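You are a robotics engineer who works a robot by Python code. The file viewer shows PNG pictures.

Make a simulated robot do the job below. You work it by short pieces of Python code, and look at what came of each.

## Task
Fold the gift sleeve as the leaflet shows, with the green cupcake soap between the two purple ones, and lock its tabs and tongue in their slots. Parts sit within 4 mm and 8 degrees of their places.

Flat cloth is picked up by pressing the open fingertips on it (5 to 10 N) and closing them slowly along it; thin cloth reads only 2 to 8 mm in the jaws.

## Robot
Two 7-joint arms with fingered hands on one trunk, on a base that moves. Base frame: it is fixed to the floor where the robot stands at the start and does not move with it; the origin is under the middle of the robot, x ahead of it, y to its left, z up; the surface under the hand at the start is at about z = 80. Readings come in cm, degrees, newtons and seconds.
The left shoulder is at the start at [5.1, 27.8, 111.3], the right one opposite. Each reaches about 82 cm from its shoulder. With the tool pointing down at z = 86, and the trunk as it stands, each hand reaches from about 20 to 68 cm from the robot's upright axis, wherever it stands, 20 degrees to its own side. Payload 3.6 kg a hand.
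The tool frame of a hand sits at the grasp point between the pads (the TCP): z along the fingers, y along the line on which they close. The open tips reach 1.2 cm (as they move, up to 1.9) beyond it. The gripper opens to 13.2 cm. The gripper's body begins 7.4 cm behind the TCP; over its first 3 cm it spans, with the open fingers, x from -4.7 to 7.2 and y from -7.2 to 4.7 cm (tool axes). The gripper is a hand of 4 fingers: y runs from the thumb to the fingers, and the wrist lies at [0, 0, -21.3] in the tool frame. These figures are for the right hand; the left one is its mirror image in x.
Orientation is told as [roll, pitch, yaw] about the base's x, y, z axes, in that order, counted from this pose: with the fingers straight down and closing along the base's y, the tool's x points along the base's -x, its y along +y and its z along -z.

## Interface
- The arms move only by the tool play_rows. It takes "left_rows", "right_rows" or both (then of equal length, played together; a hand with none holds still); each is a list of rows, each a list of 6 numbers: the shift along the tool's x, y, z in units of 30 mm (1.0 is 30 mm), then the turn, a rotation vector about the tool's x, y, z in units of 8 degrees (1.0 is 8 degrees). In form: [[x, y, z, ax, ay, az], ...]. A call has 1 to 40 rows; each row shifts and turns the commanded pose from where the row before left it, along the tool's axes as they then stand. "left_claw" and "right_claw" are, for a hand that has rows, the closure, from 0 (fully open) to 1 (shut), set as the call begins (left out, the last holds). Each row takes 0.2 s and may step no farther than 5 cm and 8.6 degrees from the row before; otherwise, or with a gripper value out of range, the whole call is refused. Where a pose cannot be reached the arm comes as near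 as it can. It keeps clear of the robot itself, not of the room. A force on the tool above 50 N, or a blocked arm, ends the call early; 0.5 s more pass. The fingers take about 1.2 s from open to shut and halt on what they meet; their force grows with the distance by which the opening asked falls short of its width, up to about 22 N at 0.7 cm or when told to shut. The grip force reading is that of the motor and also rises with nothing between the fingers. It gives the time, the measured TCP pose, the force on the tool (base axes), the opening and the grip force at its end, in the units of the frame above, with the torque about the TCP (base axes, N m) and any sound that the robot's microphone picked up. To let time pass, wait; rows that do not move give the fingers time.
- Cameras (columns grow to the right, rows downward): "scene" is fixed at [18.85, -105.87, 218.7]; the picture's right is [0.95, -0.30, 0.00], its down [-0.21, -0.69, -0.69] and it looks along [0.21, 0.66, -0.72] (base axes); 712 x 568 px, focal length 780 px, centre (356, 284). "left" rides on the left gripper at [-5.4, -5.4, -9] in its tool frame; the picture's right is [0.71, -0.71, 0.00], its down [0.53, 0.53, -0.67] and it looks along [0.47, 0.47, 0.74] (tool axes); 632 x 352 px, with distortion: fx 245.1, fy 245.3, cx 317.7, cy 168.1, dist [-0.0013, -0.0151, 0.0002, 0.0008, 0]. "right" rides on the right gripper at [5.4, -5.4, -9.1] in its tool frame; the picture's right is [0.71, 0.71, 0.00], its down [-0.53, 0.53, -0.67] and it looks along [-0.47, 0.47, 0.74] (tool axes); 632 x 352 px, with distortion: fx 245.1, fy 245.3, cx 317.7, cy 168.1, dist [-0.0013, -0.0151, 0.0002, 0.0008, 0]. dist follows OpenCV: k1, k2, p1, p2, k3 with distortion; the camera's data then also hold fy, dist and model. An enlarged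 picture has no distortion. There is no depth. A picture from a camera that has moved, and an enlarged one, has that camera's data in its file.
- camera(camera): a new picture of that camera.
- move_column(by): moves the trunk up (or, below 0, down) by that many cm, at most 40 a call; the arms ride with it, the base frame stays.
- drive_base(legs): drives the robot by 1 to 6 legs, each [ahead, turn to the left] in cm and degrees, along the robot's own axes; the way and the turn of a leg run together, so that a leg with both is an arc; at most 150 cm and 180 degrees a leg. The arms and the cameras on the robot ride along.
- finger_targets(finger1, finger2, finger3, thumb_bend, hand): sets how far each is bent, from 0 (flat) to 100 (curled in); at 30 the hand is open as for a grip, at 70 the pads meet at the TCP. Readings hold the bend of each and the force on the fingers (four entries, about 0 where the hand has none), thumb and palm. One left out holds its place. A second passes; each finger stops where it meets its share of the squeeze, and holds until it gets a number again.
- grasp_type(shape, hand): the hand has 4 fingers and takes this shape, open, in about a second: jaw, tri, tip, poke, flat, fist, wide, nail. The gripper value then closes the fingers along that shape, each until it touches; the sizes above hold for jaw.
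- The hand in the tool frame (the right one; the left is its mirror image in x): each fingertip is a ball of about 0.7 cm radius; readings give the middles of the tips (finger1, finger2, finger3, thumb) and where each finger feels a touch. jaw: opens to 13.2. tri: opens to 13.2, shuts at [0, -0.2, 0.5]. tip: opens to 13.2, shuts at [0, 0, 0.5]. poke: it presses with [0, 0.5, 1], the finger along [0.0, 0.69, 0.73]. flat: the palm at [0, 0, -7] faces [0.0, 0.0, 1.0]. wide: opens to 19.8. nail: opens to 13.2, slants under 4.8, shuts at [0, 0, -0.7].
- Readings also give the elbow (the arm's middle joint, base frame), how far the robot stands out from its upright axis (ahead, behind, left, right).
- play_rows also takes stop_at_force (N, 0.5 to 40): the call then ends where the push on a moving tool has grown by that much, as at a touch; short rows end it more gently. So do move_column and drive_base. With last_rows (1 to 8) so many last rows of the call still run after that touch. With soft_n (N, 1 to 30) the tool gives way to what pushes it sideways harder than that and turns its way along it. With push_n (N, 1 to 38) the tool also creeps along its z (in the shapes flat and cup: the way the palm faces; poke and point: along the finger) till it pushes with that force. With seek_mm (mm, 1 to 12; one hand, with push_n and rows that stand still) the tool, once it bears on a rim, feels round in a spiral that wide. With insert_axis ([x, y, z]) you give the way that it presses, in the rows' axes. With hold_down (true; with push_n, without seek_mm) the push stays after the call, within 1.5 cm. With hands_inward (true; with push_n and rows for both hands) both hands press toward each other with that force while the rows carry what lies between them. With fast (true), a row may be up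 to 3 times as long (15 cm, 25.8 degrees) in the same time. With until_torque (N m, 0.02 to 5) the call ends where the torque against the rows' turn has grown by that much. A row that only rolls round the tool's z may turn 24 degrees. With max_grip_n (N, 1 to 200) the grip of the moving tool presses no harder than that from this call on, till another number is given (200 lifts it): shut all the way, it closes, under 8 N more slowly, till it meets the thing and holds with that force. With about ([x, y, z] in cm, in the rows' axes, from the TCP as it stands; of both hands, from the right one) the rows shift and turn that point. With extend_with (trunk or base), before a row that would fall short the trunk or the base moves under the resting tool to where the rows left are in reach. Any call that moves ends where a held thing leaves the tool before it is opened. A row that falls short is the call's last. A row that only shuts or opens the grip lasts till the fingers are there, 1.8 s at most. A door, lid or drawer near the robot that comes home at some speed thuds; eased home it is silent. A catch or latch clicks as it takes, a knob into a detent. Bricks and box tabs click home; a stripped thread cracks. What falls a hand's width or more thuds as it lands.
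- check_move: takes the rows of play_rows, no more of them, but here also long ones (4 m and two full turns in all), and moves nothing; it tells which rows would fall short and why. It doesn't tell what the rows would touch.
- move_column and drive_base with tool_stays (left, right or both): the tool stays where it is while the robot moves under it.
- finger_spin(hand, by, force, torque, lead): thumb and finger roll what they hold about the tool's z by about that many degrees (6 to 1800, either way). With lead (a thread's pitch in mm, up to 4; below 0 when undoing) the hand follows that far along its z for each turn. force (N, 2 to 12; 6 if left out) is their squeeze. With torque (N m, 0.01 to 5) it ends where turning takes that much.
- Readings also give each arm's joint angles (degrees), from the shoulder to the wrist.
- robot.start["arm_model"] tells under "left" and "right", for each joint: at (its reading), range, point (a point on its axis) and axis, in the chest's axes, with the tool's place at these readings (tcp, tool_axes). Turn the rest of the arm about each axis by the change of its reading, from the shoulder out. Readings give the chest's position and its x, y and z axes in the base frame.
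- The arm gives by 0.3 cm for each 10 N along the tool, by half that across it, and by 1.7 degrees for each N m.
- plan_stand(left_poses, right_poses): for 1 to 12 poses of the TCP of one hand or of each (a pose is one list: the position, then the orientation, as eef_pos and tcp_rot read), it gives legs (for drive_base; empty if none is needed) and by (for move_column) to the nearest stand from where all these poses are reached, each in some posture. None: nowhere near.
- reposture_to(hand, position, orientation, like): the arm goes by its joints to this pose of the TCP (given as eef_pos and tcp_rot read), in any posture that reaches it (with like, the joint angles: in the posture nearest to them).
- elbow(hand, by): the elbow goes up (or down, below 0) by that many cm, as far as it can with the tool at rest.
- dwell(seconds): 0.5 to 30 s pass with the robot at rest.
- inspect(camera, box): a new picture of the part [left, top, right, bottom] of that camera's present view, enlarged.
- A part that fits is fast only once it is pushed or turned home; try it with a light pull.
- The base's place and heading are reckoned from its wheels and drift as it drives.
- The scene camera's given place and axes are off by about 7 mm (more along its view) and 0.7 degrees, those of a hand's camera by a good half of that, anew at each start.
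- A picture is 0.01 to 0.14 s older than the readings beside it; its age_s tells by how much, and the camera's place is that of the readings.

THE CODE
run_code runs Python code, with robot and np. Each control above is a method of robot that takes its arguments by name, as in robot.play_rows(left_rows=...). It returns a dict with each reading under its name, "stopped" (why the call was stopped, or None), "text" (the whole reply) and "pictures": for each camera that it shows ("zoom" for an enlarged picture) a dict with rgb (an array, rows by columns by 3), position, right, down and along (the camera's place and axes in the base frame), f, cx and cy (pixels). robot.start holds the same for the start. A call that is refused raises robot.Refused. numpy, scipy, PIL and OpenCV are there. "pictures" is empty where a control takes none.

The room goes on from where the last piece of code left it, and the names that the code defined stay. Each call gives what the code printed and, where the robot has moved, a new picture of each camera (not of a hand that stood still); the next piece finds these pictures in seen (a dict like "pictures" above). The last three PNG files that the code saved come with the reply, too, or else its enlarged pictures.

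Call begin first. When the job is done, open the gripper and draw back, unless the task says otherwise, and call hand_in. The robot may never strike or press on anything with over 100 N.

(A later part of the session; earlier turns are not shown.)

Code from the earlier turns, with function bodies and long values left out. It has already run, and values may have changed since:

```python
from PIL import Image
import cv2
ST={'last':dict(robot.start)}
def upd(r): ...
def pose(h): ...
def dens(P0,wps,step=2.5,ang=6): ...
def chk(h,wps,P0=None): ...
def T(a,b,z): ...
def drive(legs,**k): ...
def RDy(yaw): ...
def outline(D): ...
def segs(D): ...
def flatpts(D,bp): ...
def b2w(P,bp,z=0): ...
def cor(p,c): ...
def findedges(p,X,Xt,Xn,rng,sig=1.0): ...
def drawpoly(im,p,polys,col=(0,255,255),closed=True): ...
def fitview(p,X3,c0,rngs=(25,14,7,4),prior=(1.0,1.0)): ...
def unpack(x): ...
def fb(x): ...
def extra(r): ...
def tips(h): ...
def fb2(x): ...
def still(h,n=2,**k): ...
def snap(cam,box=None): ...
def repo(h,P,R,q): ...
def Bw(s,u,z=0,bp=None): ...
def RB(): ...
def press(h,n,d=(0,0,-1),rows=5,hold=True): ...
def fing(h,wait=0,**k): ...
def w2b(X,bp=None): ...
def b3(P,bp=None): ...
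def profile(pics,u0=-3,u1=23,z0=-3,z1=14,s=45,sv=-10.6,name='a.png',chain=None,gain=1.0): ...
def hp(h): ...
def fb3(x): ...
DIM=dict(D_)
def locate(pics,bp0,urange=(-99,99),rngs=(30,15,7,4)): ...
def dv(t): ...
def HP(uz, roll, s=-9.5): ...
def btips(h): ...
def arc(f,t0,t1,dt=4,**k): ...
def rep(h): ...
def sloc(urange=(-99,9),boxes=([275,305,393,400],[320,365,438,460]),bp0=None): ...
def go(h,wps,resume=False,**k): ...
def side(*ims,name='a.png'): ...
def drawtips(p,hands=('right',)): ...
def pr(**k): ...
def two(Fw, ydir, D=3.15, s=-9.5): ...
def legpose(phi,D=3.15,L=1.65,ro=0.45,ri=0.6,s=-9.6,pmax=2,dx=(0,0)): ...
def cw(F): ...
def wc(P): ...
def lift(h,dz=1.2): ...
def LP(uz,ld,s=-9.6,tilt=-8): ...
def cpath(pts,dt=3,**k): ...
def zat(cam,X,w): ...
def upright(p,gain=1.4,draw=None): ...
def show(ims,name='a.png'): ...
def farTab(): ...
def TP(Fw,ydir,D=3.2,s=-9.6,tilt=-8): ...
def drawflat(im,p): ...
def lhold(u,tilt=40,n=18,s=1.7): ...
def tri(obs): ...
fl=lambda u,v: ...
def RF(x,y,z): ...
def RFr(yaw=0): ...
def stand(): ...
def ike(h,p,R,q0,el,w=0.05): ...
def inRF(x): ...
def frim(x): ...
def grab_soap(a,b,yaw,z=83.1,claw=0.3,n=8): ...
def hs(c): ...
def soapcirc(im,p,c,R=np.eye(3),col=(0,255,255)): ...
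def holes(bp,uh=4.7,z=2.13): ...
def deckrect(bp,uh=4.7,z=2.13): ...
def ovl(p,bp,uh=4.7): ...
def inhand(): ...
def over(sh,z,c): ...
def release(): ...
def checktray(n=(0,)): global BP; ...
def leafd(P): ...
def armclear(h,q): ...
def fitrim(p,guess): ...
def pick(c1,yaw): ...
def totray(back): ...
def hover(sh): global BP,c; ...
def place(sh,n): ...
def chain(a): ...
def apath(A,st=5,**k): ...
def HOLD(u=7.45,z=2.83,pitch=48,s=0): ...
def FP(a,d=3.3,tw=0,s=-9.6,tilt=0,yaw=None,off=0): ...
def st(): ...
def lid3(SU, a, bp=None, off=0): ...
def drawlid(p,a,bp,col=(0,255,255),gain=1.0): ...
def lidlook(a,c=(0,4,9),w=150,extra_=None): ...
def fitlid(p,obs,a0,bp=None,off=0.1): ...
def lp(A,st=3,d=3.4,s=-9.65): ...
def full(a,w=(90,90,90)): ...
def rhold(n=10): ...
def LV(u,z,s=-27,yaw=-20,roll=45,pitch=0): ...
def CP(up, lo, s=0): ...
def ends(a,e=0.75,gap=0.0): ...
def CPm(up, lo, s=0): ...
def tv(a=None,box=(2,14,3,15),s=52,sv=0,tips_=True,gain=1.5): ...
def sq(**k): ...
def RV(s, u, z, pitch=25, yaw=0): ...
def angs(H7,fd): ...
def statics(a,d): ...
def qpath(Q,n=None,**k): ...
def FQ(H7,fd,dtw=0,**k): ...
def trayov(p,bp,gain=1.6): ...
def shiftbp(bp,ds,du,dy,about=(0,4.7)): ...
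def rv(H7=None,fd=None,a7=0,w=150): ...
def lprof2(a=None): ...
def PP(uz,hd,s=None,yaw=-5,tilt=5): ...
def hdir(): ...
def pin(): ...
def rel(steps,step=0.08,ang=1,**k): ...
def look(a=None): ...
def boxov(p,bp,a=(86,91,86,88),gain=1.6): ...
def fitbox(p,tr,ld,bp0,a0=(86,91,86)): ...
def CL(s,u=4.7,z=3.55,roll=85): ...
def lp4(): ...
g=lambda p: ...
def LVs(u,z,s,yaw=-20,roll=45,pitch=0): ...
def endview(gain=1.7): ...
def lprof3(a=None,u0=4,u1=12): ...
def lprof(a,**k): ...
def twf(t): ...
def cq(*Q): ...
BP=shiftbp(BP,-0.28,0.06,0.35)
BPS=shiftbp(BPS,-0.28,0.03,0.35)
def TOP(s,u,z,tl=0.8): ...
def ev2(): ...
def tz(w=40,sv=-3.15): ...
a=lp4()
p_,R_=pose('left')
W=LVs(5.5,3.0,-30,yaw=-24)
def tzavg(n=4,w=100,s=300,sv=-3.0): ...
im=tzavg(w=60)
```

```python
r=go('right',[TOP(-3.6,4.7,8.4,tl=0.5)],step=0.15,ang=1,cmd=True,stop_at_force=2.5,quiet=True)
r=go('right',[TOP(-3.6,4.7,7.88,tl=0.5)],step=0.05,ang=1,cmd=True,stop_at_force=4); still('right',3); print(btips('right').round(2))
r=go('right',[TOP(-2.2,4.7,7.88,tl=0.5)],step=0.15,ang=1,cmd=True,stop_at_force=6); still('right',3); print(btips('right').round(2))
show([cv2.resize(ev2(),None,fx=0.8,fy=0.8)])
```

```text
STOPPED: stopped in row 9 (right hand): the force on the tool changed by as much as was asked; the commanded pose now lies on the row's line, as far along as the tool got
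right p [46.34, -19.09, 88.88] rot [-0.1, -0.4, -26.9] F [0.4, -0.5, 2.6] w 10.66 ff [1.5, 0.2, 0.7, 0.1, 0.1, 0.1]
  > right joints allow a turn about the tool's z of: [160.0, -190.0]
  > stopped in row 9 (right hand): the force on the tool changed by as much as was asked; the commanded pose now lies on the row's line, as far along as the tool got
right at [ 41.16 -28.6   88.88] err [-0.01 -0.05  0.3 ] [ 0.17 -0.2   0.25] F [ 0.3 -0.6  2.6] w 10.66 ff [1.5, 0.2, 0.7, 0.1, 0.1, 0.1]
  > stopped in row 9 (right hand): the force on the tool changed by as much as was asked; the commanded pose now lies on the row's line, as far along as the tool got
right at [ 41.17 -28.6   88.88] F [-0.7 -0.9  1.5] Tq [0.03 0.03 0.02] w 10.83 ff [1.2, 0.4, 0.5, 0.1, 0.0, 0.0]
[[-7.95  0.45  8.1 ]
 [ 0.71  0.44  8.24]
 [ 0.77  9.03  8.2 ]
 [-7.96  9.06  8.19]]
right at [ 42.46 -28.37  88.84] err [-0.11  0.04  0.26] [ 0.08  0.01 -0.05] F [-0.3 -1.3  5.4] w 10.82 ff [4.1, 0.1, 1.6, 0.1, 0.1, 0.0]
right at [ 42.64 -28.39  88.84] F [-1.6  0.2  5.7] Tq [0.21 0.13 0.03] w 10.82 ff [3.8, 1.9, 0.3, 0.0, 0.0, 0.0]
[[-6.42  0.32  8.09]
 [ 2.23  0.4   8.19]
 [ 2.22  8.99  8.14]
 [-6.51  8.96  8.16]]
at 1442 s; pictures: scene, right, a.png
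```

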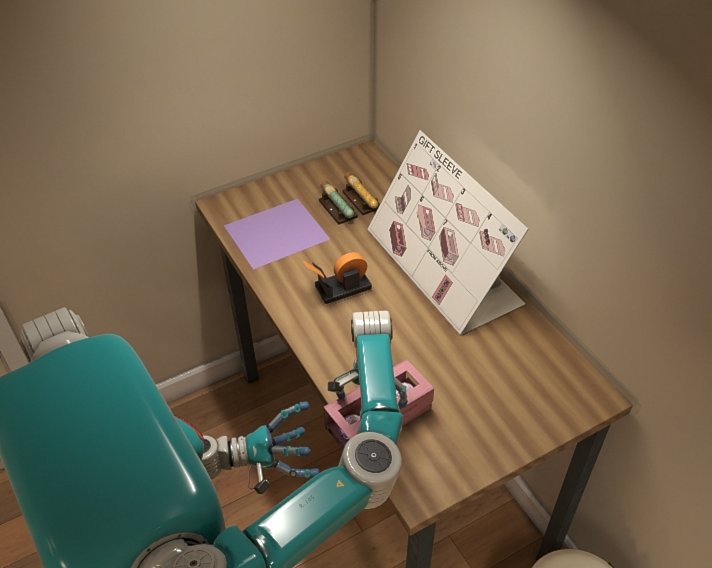

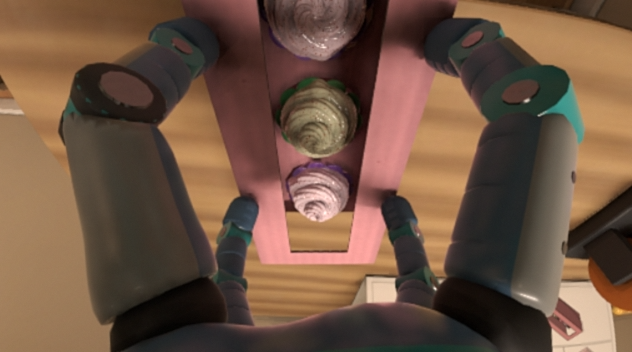

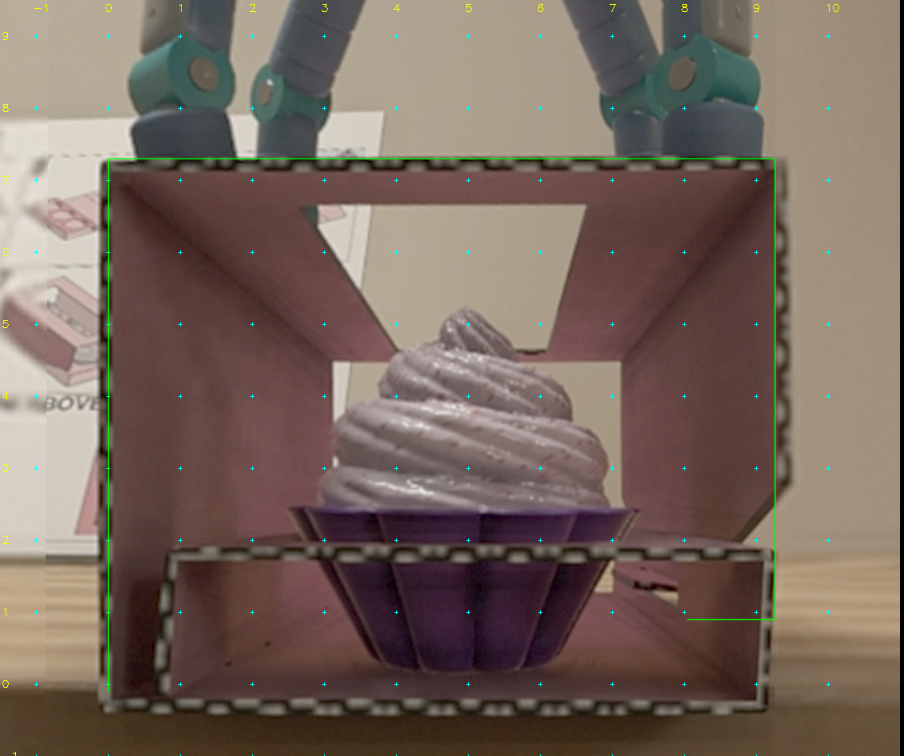

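```python
r=go('right',[TOP(-2.2,4.7,8.7,tl=0.5)],step=0.1,cmd=True,quiet=True)
r=go('right',[TOP(-2.2,4.7,10,tl=0),TOP(-3.0,4.65,13,tl=0)],step=0.8,cmd=True,quiet=True)
r=upd(robot.grasp_type(shape='wide',hand='right')); r=still('right',8,right_claw=0.17)
r=go('right',[TOP(-3.0,4.65,8.2,tl=0)],step=0.6,cmd=True,stop_at_force=3); still('right',2); print(btips('right').round(2))
def ev3():
    pz=[zat('left',b3([-10.6,4.6,4.2]),380),snap('left',[0,0,632,352])]
    return profile(pz,u0=-3,u1=12.5,z0=-1,z1=11,s=60,chain=chain((90,90,90,90)),gain=1.7,name=None)
show([ev3()])
```

```text
right at [ 41.76 -28.44  93.71] F [ 0.3 -0.3 -0.4] Tq [0.01 0.03 0.02] w 16.55 ff [0.1, 0.0, 0.0, 0.1, 0.1, 0.0]
right at [ 41.79 -28.45  88.8 ] err [ 0.02 -0.01 -0.1 ] [-0.03  0.28 -0.25] F [ 0.3 -0.3  0.7] w 16.55 ff [0.0, 0.0, 0.1, 0.0, 0.0, 0.0]
right at [ 41.77 -28.43  88.81] F [-0.4  0.3 -0.2] Tq [-0.03 -0.    0.  ] w 16.55 ff [0.1, 0.0, 0.0, 0.0, 0.0, 0.0]
[[-9.17 -1.68  9.15]
 [ 3.3  -1.63  9.14]
 [ 3.37 10.95  9.04]
 [-9.28 10.86  9.23]]
at 1453 s; pictures: scene, right, a.png
```

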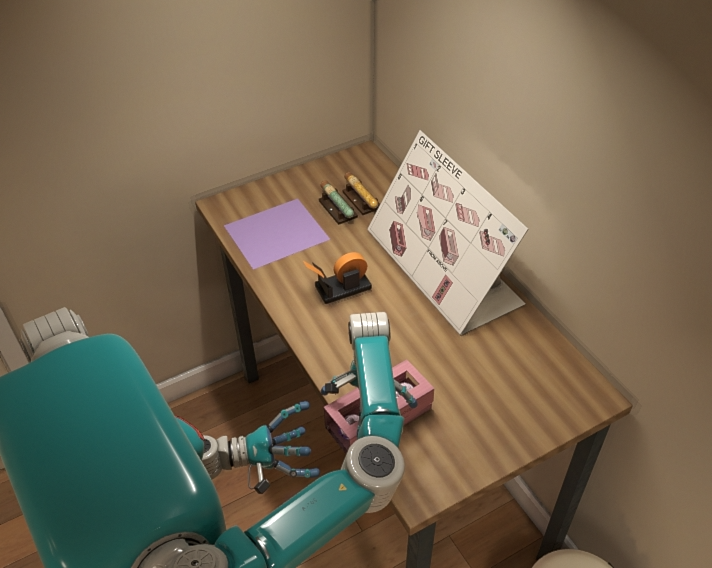

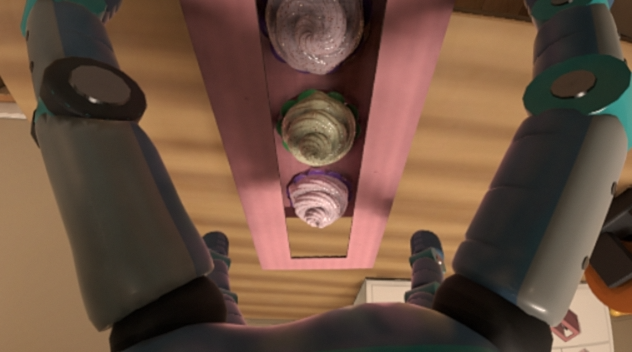

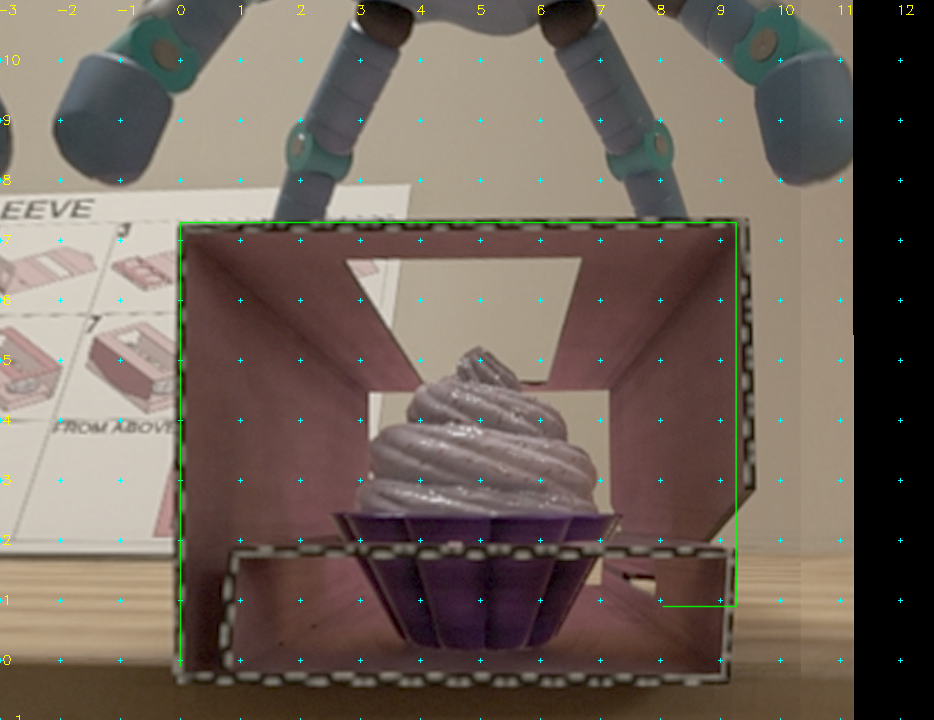

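```python
r=go('right',[TOP(-3.0,4.68,6.55,tl=0)],step=0.2,cmd=True,stop_at_force=2.5); 
r=still('right',8,right_claw=0.25,max_grip_n=3); print(btips('right').round(2))
a=ev3()
r=still('right',14,right_claw=0.36,max_grip_n=3); print(btips('right').round(2))
show([a,ev3()])
```

```text
right at [ 41.6  -28.58  87.17] err [-0.17 -0.11 -0.08] [-0.03  0.28 -0.25] F [-1.   0.4  0. ] w 16.55 ff [0.1, 0.0, 0.0, 0.1, 0.0, 0.0]
right at [ 41.62 -28.58  87.18] F [ 0.   1.4 -0.4] Tq [ 0.01  0.03 -0.02] w 15.04 ff [0.1, 0.0, 0.1, 0.0, 0.0, 0.1]
[[-8.85 -1.06  7.03]
 [ 2.52 -0.81  6.85]
 [ 2.5  10.58  6.87]
 [-8.92 10.51  7.02]]
right at [ 41.61 -28.58  87.19] F [-0.1  0.   0.3] Tq [-0.01 -0.01  0.04] w 14.01 ff [0.9, 1.2, 0.7, 0.0, 1.4, 0.1]
[[-8.46 -0.62  6.73]
 [ 2.26 -0.62  6.67]
 [ 2.25 10.19  6.6 ]
 [-8.46 10.1   6.78]]
at 1460 s; pictures: scene, right, a.png
```

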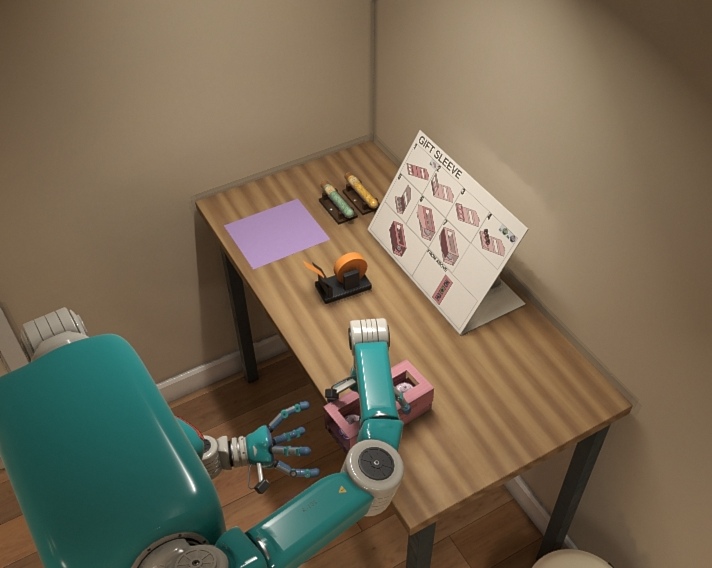

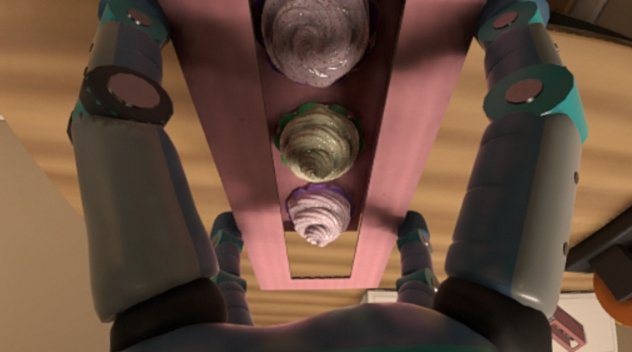

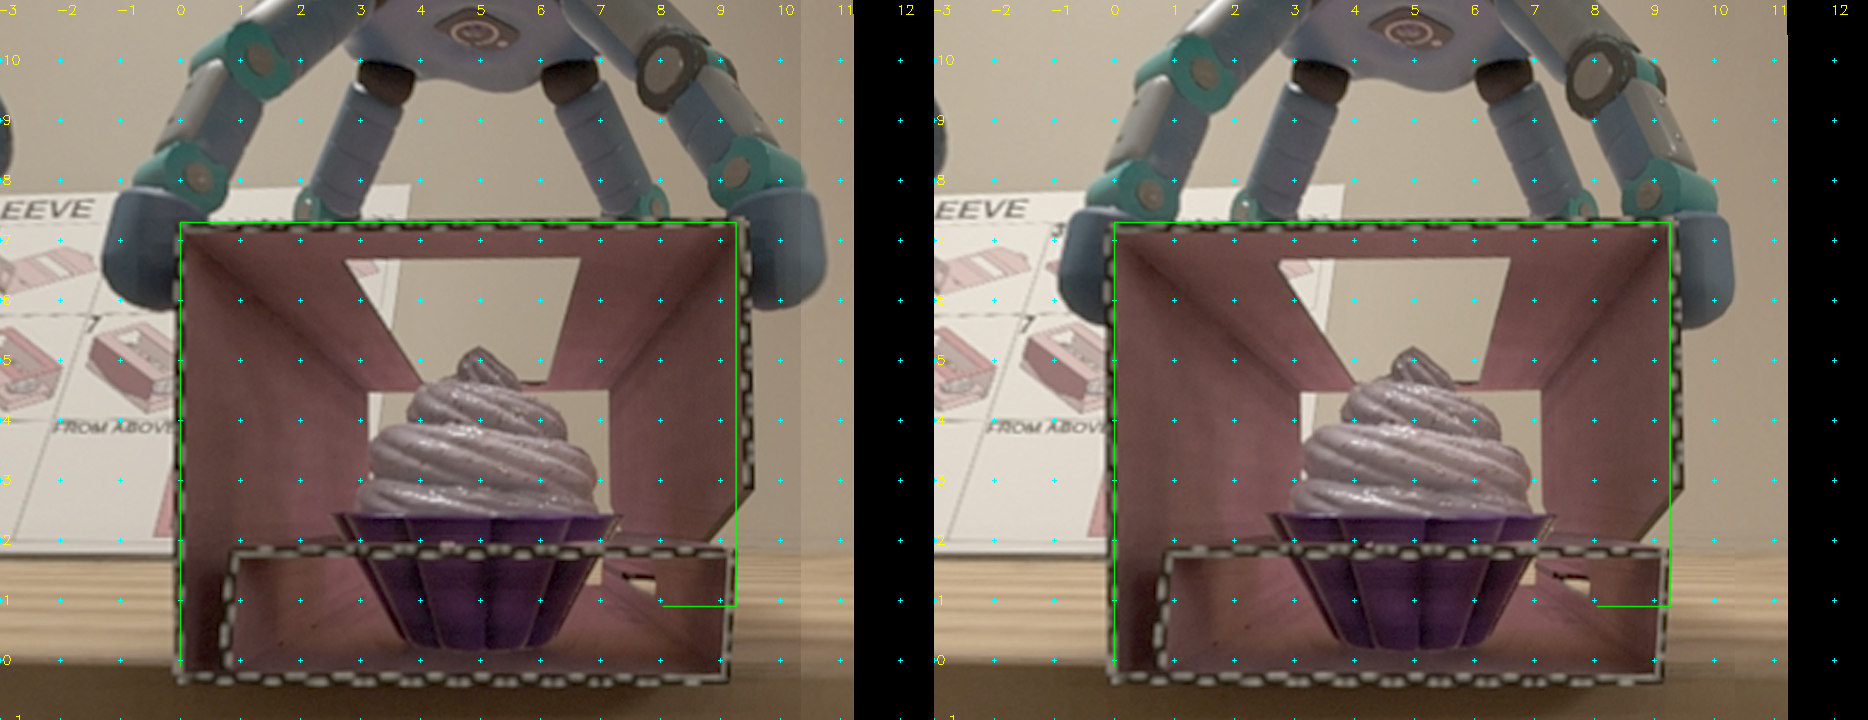

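```python
r=still('right',8,right_claw=0.37,max_grip_n=4.5)
r=go('right',[TOP(-1.0,4.68,6.58,tl=0)],step=0.15,cmd=True,stop_at_force=5); still('right',2); print(btips('right').round(2))
show([ev3()])
```

```text
right at [ 41.65 -28.58  87.4 ] F [ 0.2 -0.1  2.4] Tq [-0.03  0.03 -0.04] w 13.48 ff [3.0, 3.6, 3.2, 0.1, 3.7, 0.0]
right at [ 43.62 -28.26  87.37] err [-0.14  0.02  0.09] [ 0.04  0.36 -0.15] F [-2.8 -0.   1.4] w 13.47 ff [3.0, 4.1, 3.8, 0.1, 3.8, 0.0]
right at [ 43.62 -28.25  87.37] F [-1.5 -0.5  2.7] Tq [0.05 0.02 0.02] w 13.47 ff [3.1, 4.3, 3.8, 0.0, 3.8, 0.1]
[[-6.42 -0.66  6.72]
 [ 4.19 -0.59  6.73]
 [ 4.14  9.89  6.83]
 [-6.51  9.92  6.78]]
at 1466 s; pictures: scene, right, a.png
```

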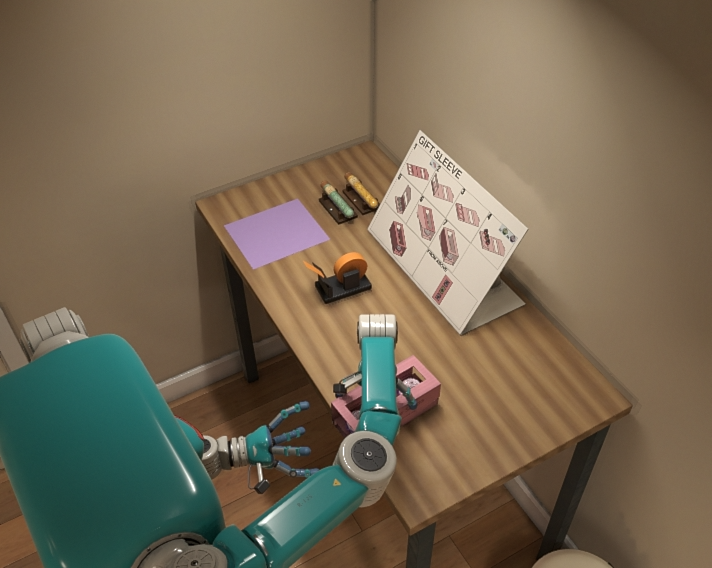

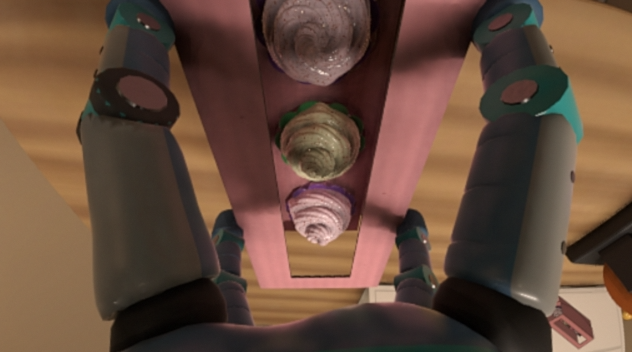

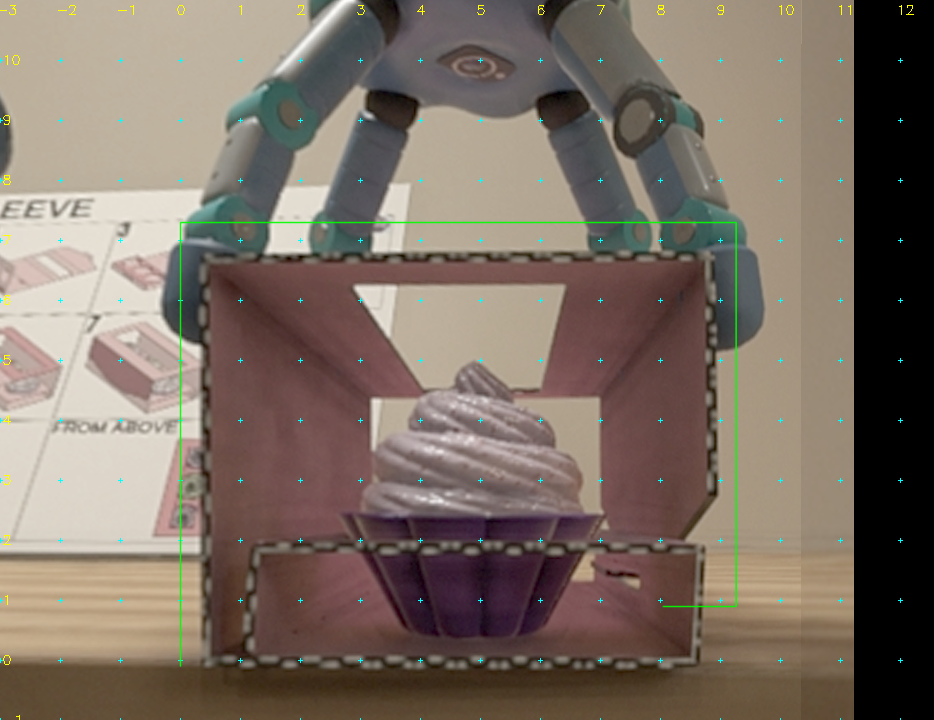

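```python
r=chk('right',[TOP(2.3,4.68,6.62,tl=0),TOP(2.3,4.68,11,tl=0),TOP(-1,4.68,15,tl=0)])
r=go('right',[TOP(2.3,4.68,6.62,tl=0)],step=0.15,cmd=True,stop_at_force=5); still('right',2); print(btips('right').round(2))
BP=shiftbp(BP,5.3,0,0); BPS=shiftbp(BPS,5.3,0,0)
show([ev3()])
```

```text
every row is in reach
right fingertips at the last pose, as now bent (base frame): [[42.2, -14.8, 95.1], [52.3, -11.5, 95.1], [55.5, -21.6, 95.2], [45.4, -24.9, 95.1]]
right at [ 46.95 -27.95  87.26] err [-0.09  0.01 -0.06] [ 0.04  0.36 -0.25] F [-2.  -0.5 -0.3] w 13.28 ff [4.2, 4.3, 3.9, 0.0, 4.5, 0.0]
right at [ 46.96 -27.93  87.28] F [-1.7  0.9  1.8] Tq [ 0.02 -0.08  0.02] w 13.22 ff [4.0, 4.8, 3.9, 0.0, 4.7, 0.0]
[[-3.05 -0.63  6.8 ]
 [ 7.55 -0.57  6.64]
 [ 7.48  9.91  6.75]
 [-3.06  9.83  6.75]]
at 1472 s; pictures: scene, right, a.png
```

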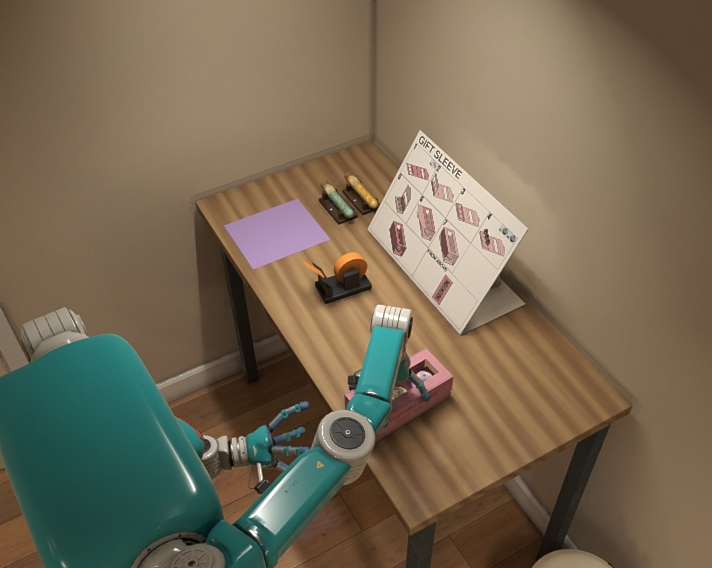

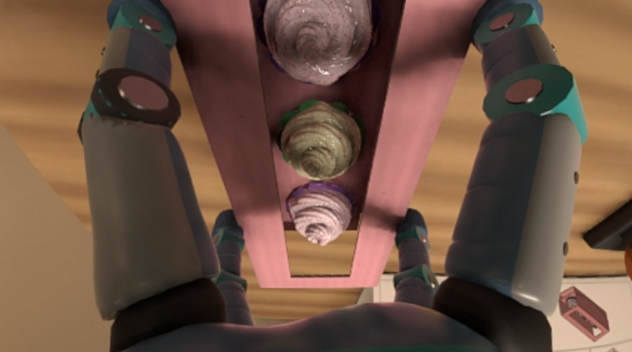

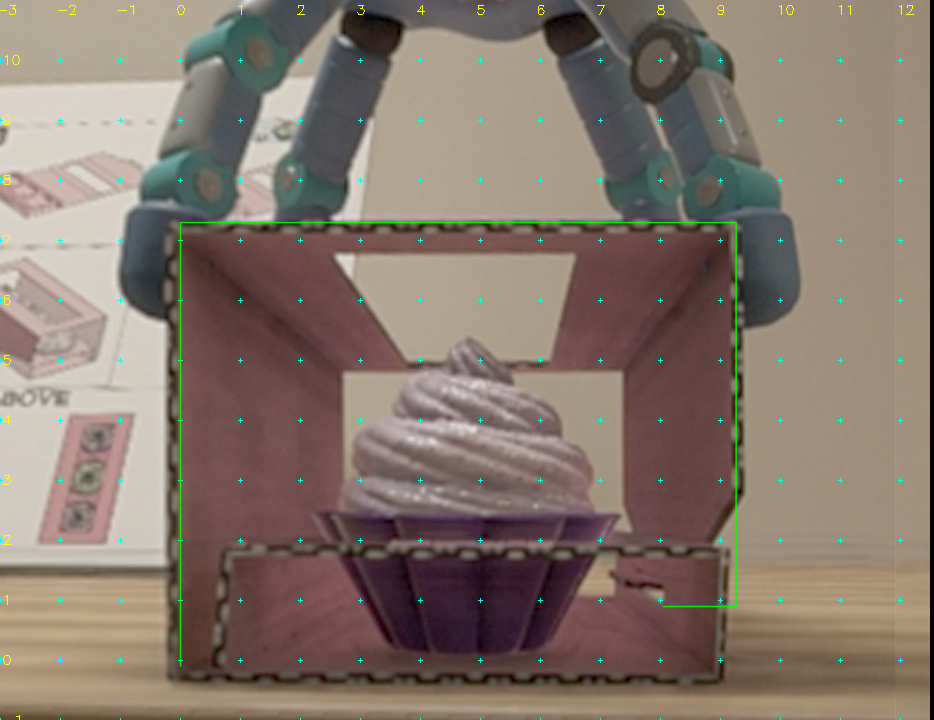

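```python
r=still('right',10,right_claw=0.15,max_grip_n=200); print(btips('right').round(2))
r=go('right',[TOP(-3.0,4.68,9,tl=0)],step=0.3,cmd=True,quiet=True)
r=go('right',[TOP(-3.0,4.68,12,tl=0),TOP(-5,4.68,17,tl=0)],step=1,cmd=True,stop_at_force=4); still('right',2)
pT=snap('right',[200,0,440,260])
show([cv2.resize(ev2(),None,fx=0.8,fy=0.8),pT['rgb']])
```

```text
right at [ 46.96 -27.96  87.24] F [ 0.2 -0.  -0.4] Tq [-0.01 -0.01  0.  ] w 16.91 ff [0.1, 0.1, 0.0, 0.0, 0.0, 0.1]
[[-9.38 -1.72  7.74]
 [ 3.34 -1.73  7.79]
 [ 3.28 11.06  7.6 ]
 [-9.57 11.05  7.76]]
right at [ 44.91 -28.16  97.51] err [-0.14 -0.   -0.19] [-0.03  0.28 -0.15] F [-0.4  0.2 -0.2] w 16.91 ff [0.0, 0.0, 0.0, 0.1, 0.0, 0.0]
right at [ 44.93 -28.2   97.49] F [0.4 0.3 0. ] Tq [-0.02 -0.02  0.02] w 16.91 ff [0.1, 0.0, 0.0, 0.0, 0.0, 0.0]
at 1481 s; pictures: scene, right, a.png
```

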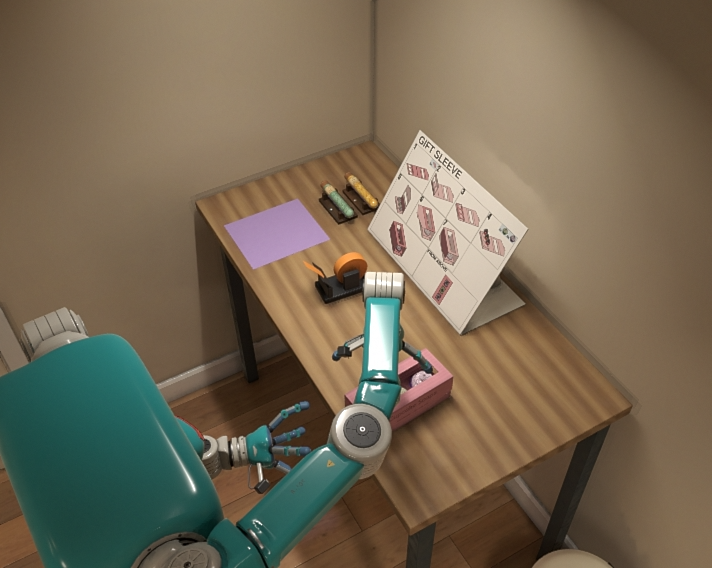

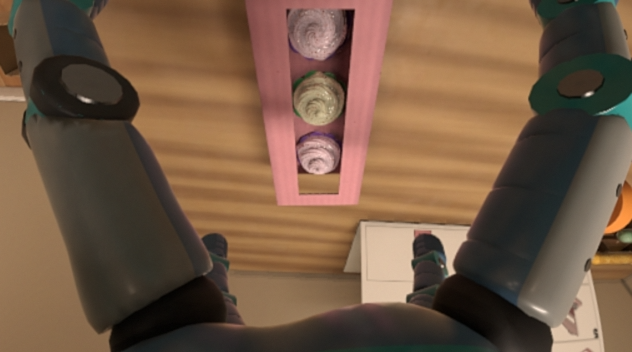

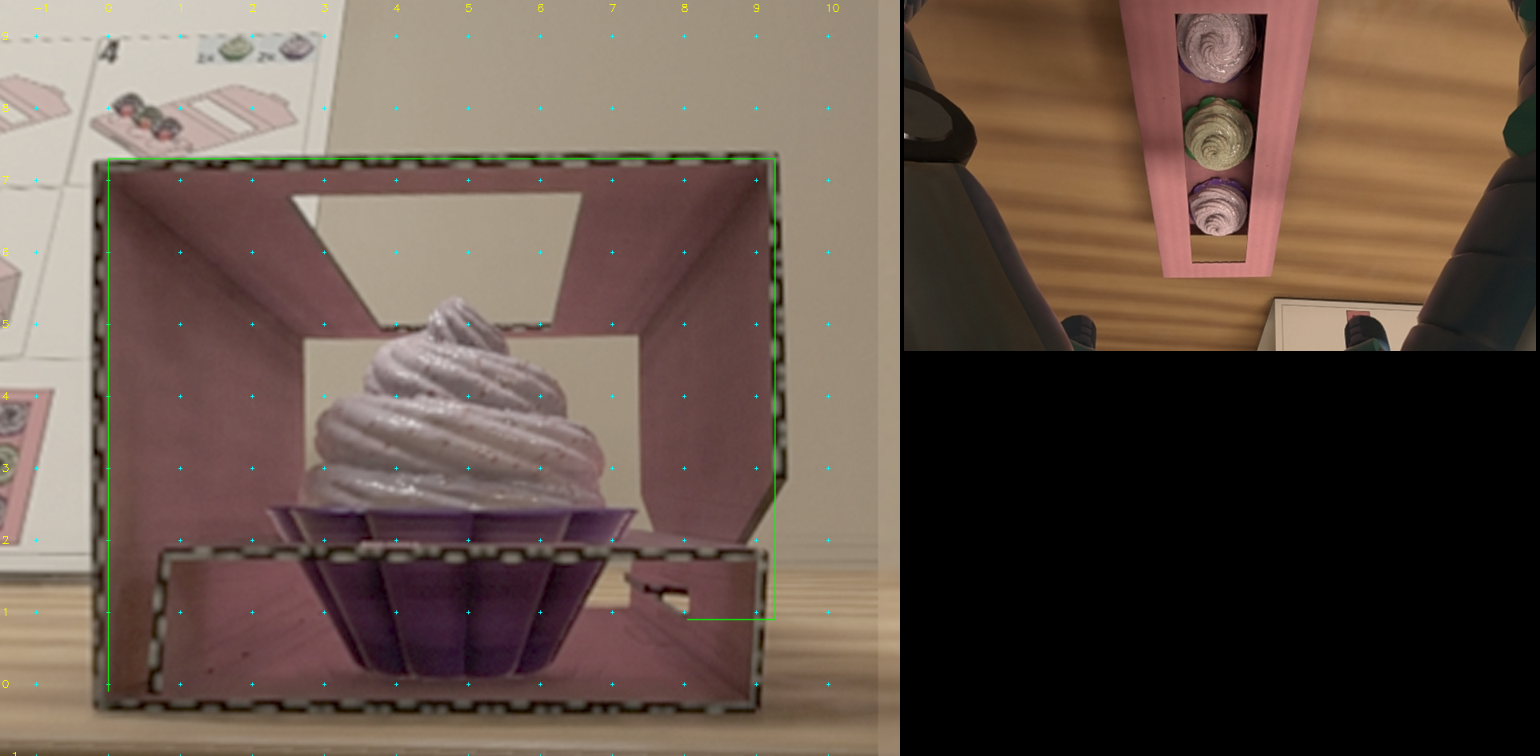

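```python
a0=ev2()
r=go('right',[TOP(-14,22,22,tl=0)],step=2,stop_at_force=4)
upd(robot.dwell(seconds=25))
a1=ev2()
def legv():
    acc=[profile([zat('left',b3([-10.6,1.3,0.9]),70+i)],u0=-0.6,u1=3.6,z0=-0.7,z1=2.5,s=200,gain=2.2,name=None).astype(float) for i in range(3)]
    return np.mean(acc,0).astype(np.uint8)
show([cv2.resize(a0,None,fx=0.65,fy=0.65),cv2.resize(a1,None,fx=0.65,fy=0.65)],'a.png')
pS=zat('scene',b3([0,4.6,4]),135)
show([legv(),(255*(pS['rgb']/255.)**(1/1.4)).astype(np.uint8)],'b.png')
```

```text
right at [ 37.76 -46.11 102.79] err [0.02 0.14 0.09] [-0.19 -0.23 -0.25] F [ 0.  -0.3  0.2] w 16.91 ff [0.0, 0.0, 0.0, 0.0, 0.0, 0.0]
at 1514 s; pictures: scene, right, a.png, b.png
```

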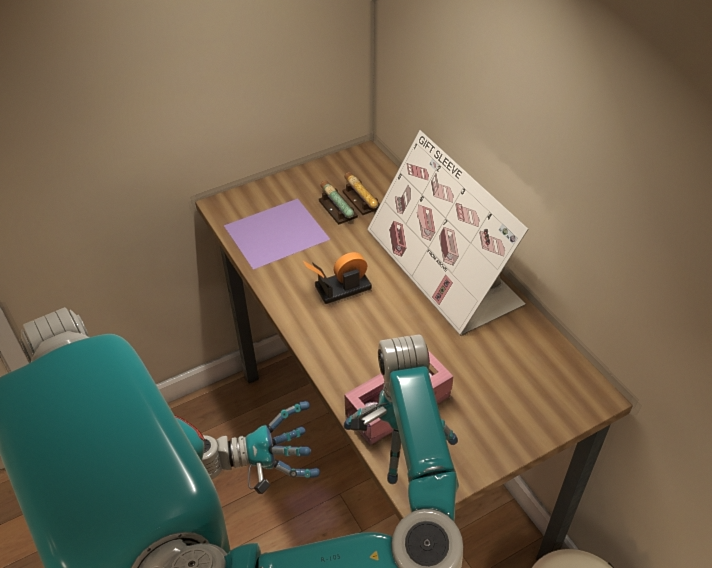

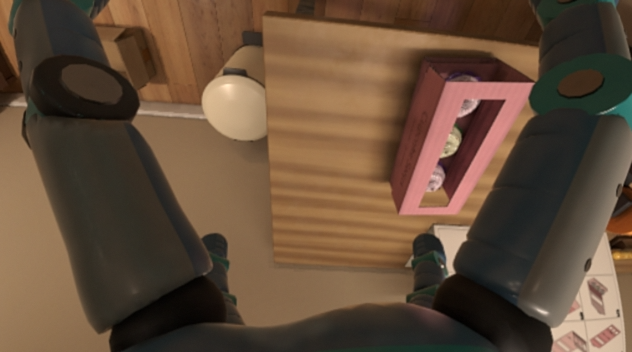

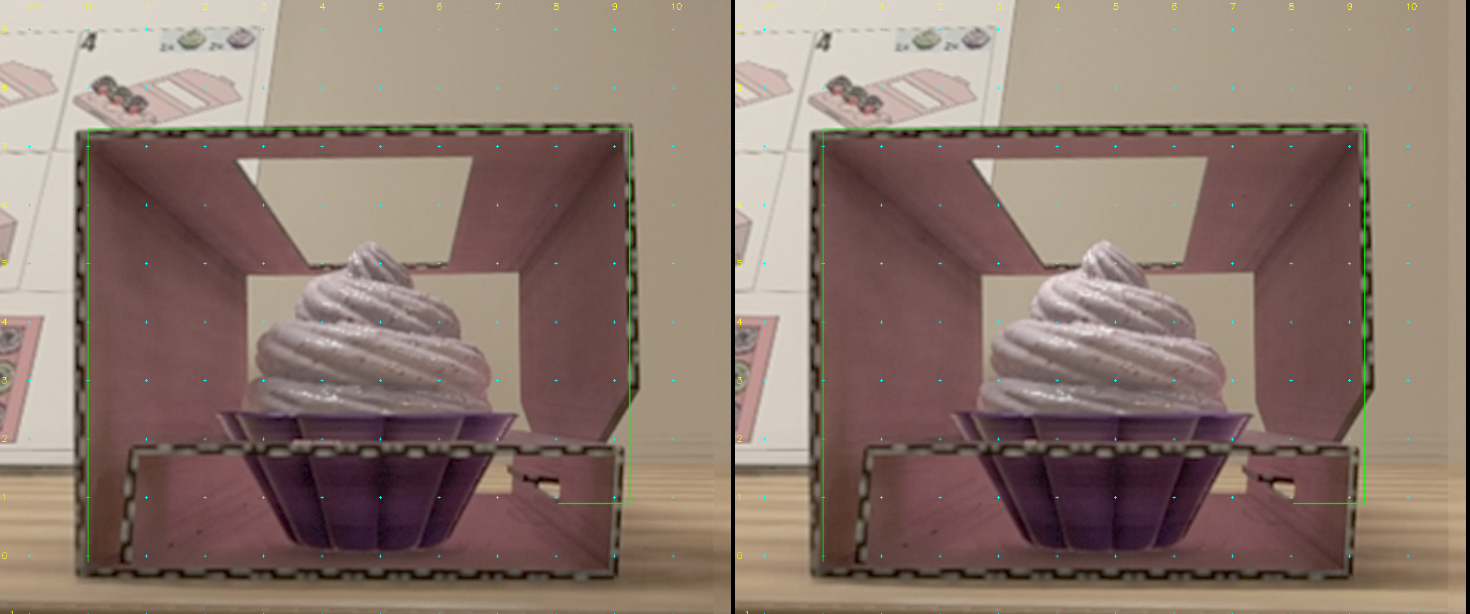

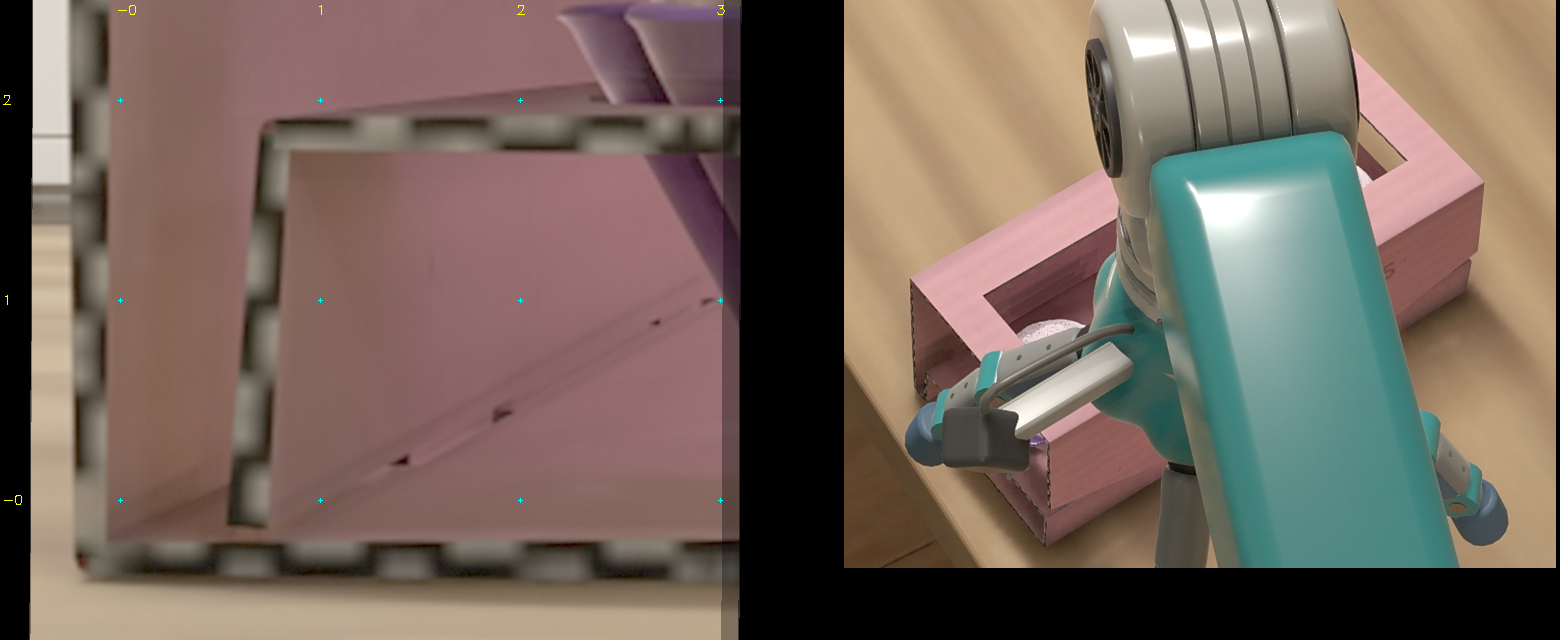

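```python
print(DIM); 
for n in ['HP','H3','DK']: print(n,globals()[n])
print(w2b(zat('left',b3([-10.6,4.6,3]),200)['position']))
```

```text
{'W': np.float64(10.609983351746079), 'uend': np.float64(21.28571573819508), 'tab': np.float64(0.22147094682385698), 'ts': np.float64(5.506362926296275), 'tl': np.float64(1.4269508200662546), 'hu': np.float64(15.62652942319756), 'hs': np.float64(6.801553632823933), 'hr': np.float64(2.8171186871196694), 's0': np.float64(0.6022714204877546), 's1': np.float64(0.9895348352207022), 'sl': np.float64(1.6923411540320081), 'g0': np.float64(9.69420909871665), 'g1': np.float64(10.262414702124095), 'gl': np.float64(3.147412012759034), 'w0': np.float64(-14.174649683440627), 'w1': np.float64(-9.715990101221747), 'wl': np.float64(8.803585047289502), 'fc': np.float64(-21.091661195943004), 'fm': np.float64(-23.077173197015842), 'ft': np.float64(-24.293034389519285), 'm0': np.float64(3.012117360207275), 'm1': np.float64(2.4889777152240624)}
HP <function HP at 0x7f221dac3b00>
H3 [ 9.15 -0.06]
DK 73.5
[-32.13   5.43   2.41]
at 1514 s; pictures: 1928_zoom.png
```

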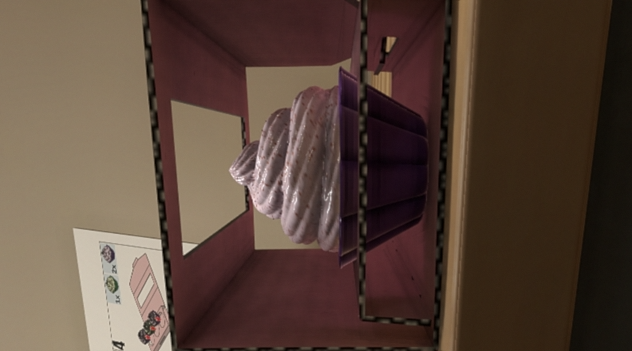

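```python
r=drive([[-18,0]])
r=upd(robot.grasp_type(shape='jaw',hand='left')); r=upd(robot.grasp_type(shape='jaw',hand='right'))
upd(robot.dwell(seconds=3))
now=robot.camera(camera='scene')['pictures']['scene']['rgb']; st0=robot.start['pictures']['scene']['rgb']
pS=zat('scene',b3([0,4.6,4]),140)
show([st0,now],'a.png'); show([(255*(pS['rgb']/255.)**(1/1.3)).astype(np.uint8)],'b.png')
```

```text
None [-19.47, -38.98, 16.0] [53.9, 26.0, 42.5, 48.2]
at 1521 s; pictures: scene, right, left, a.png, b.png
```

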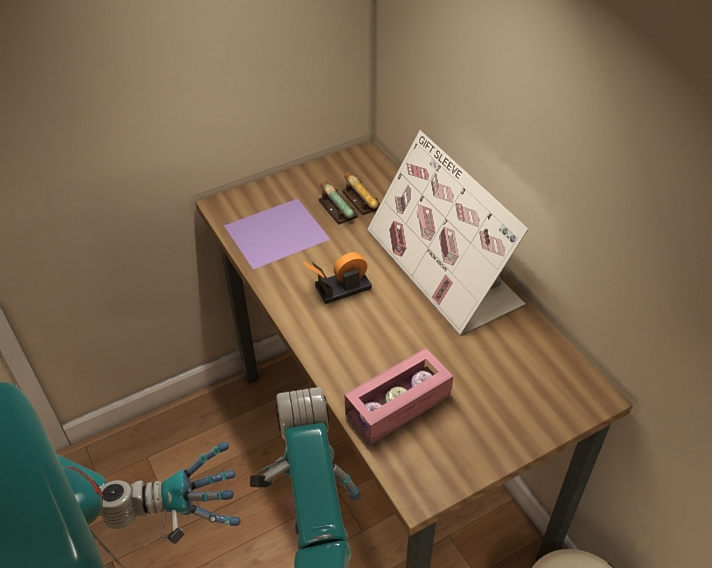

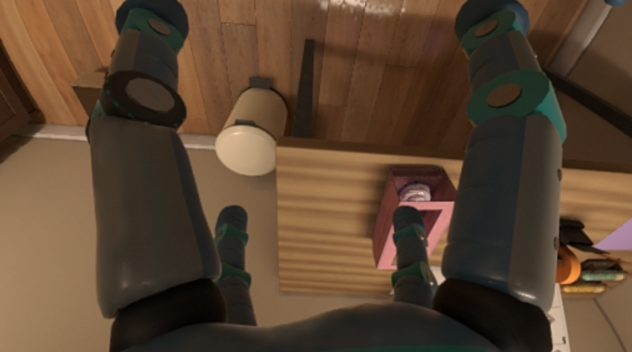

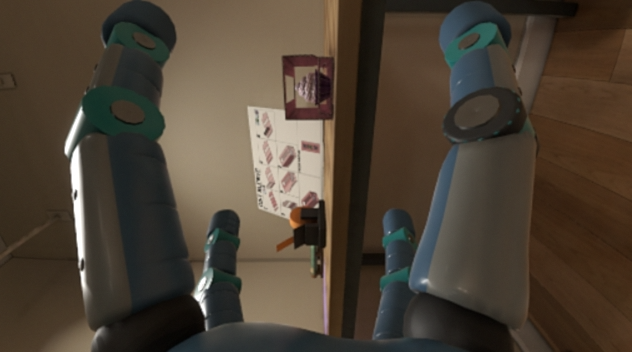

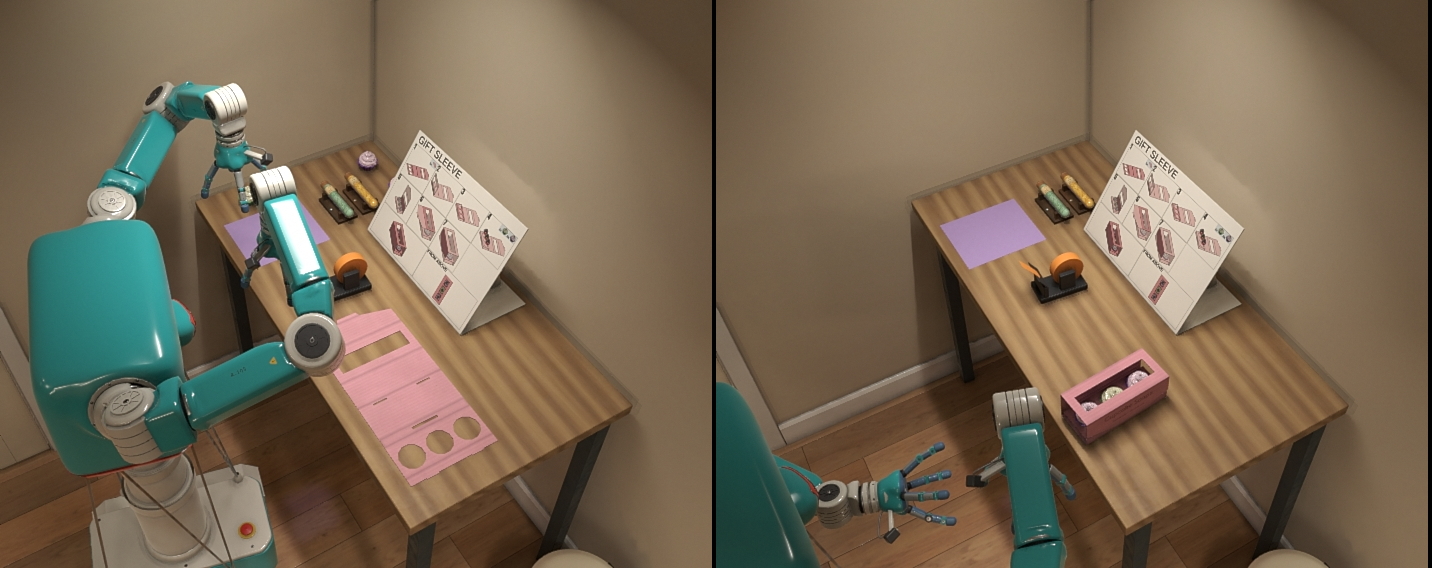

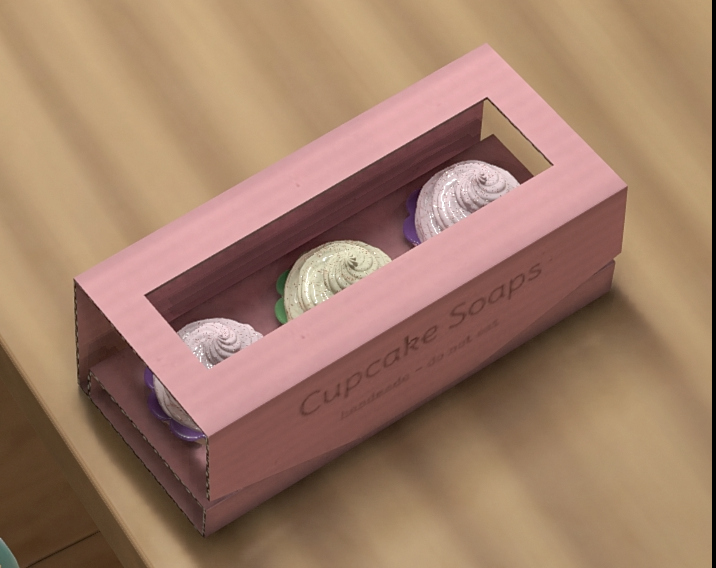

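Request:
hand_in()

```text
Handed in.
```

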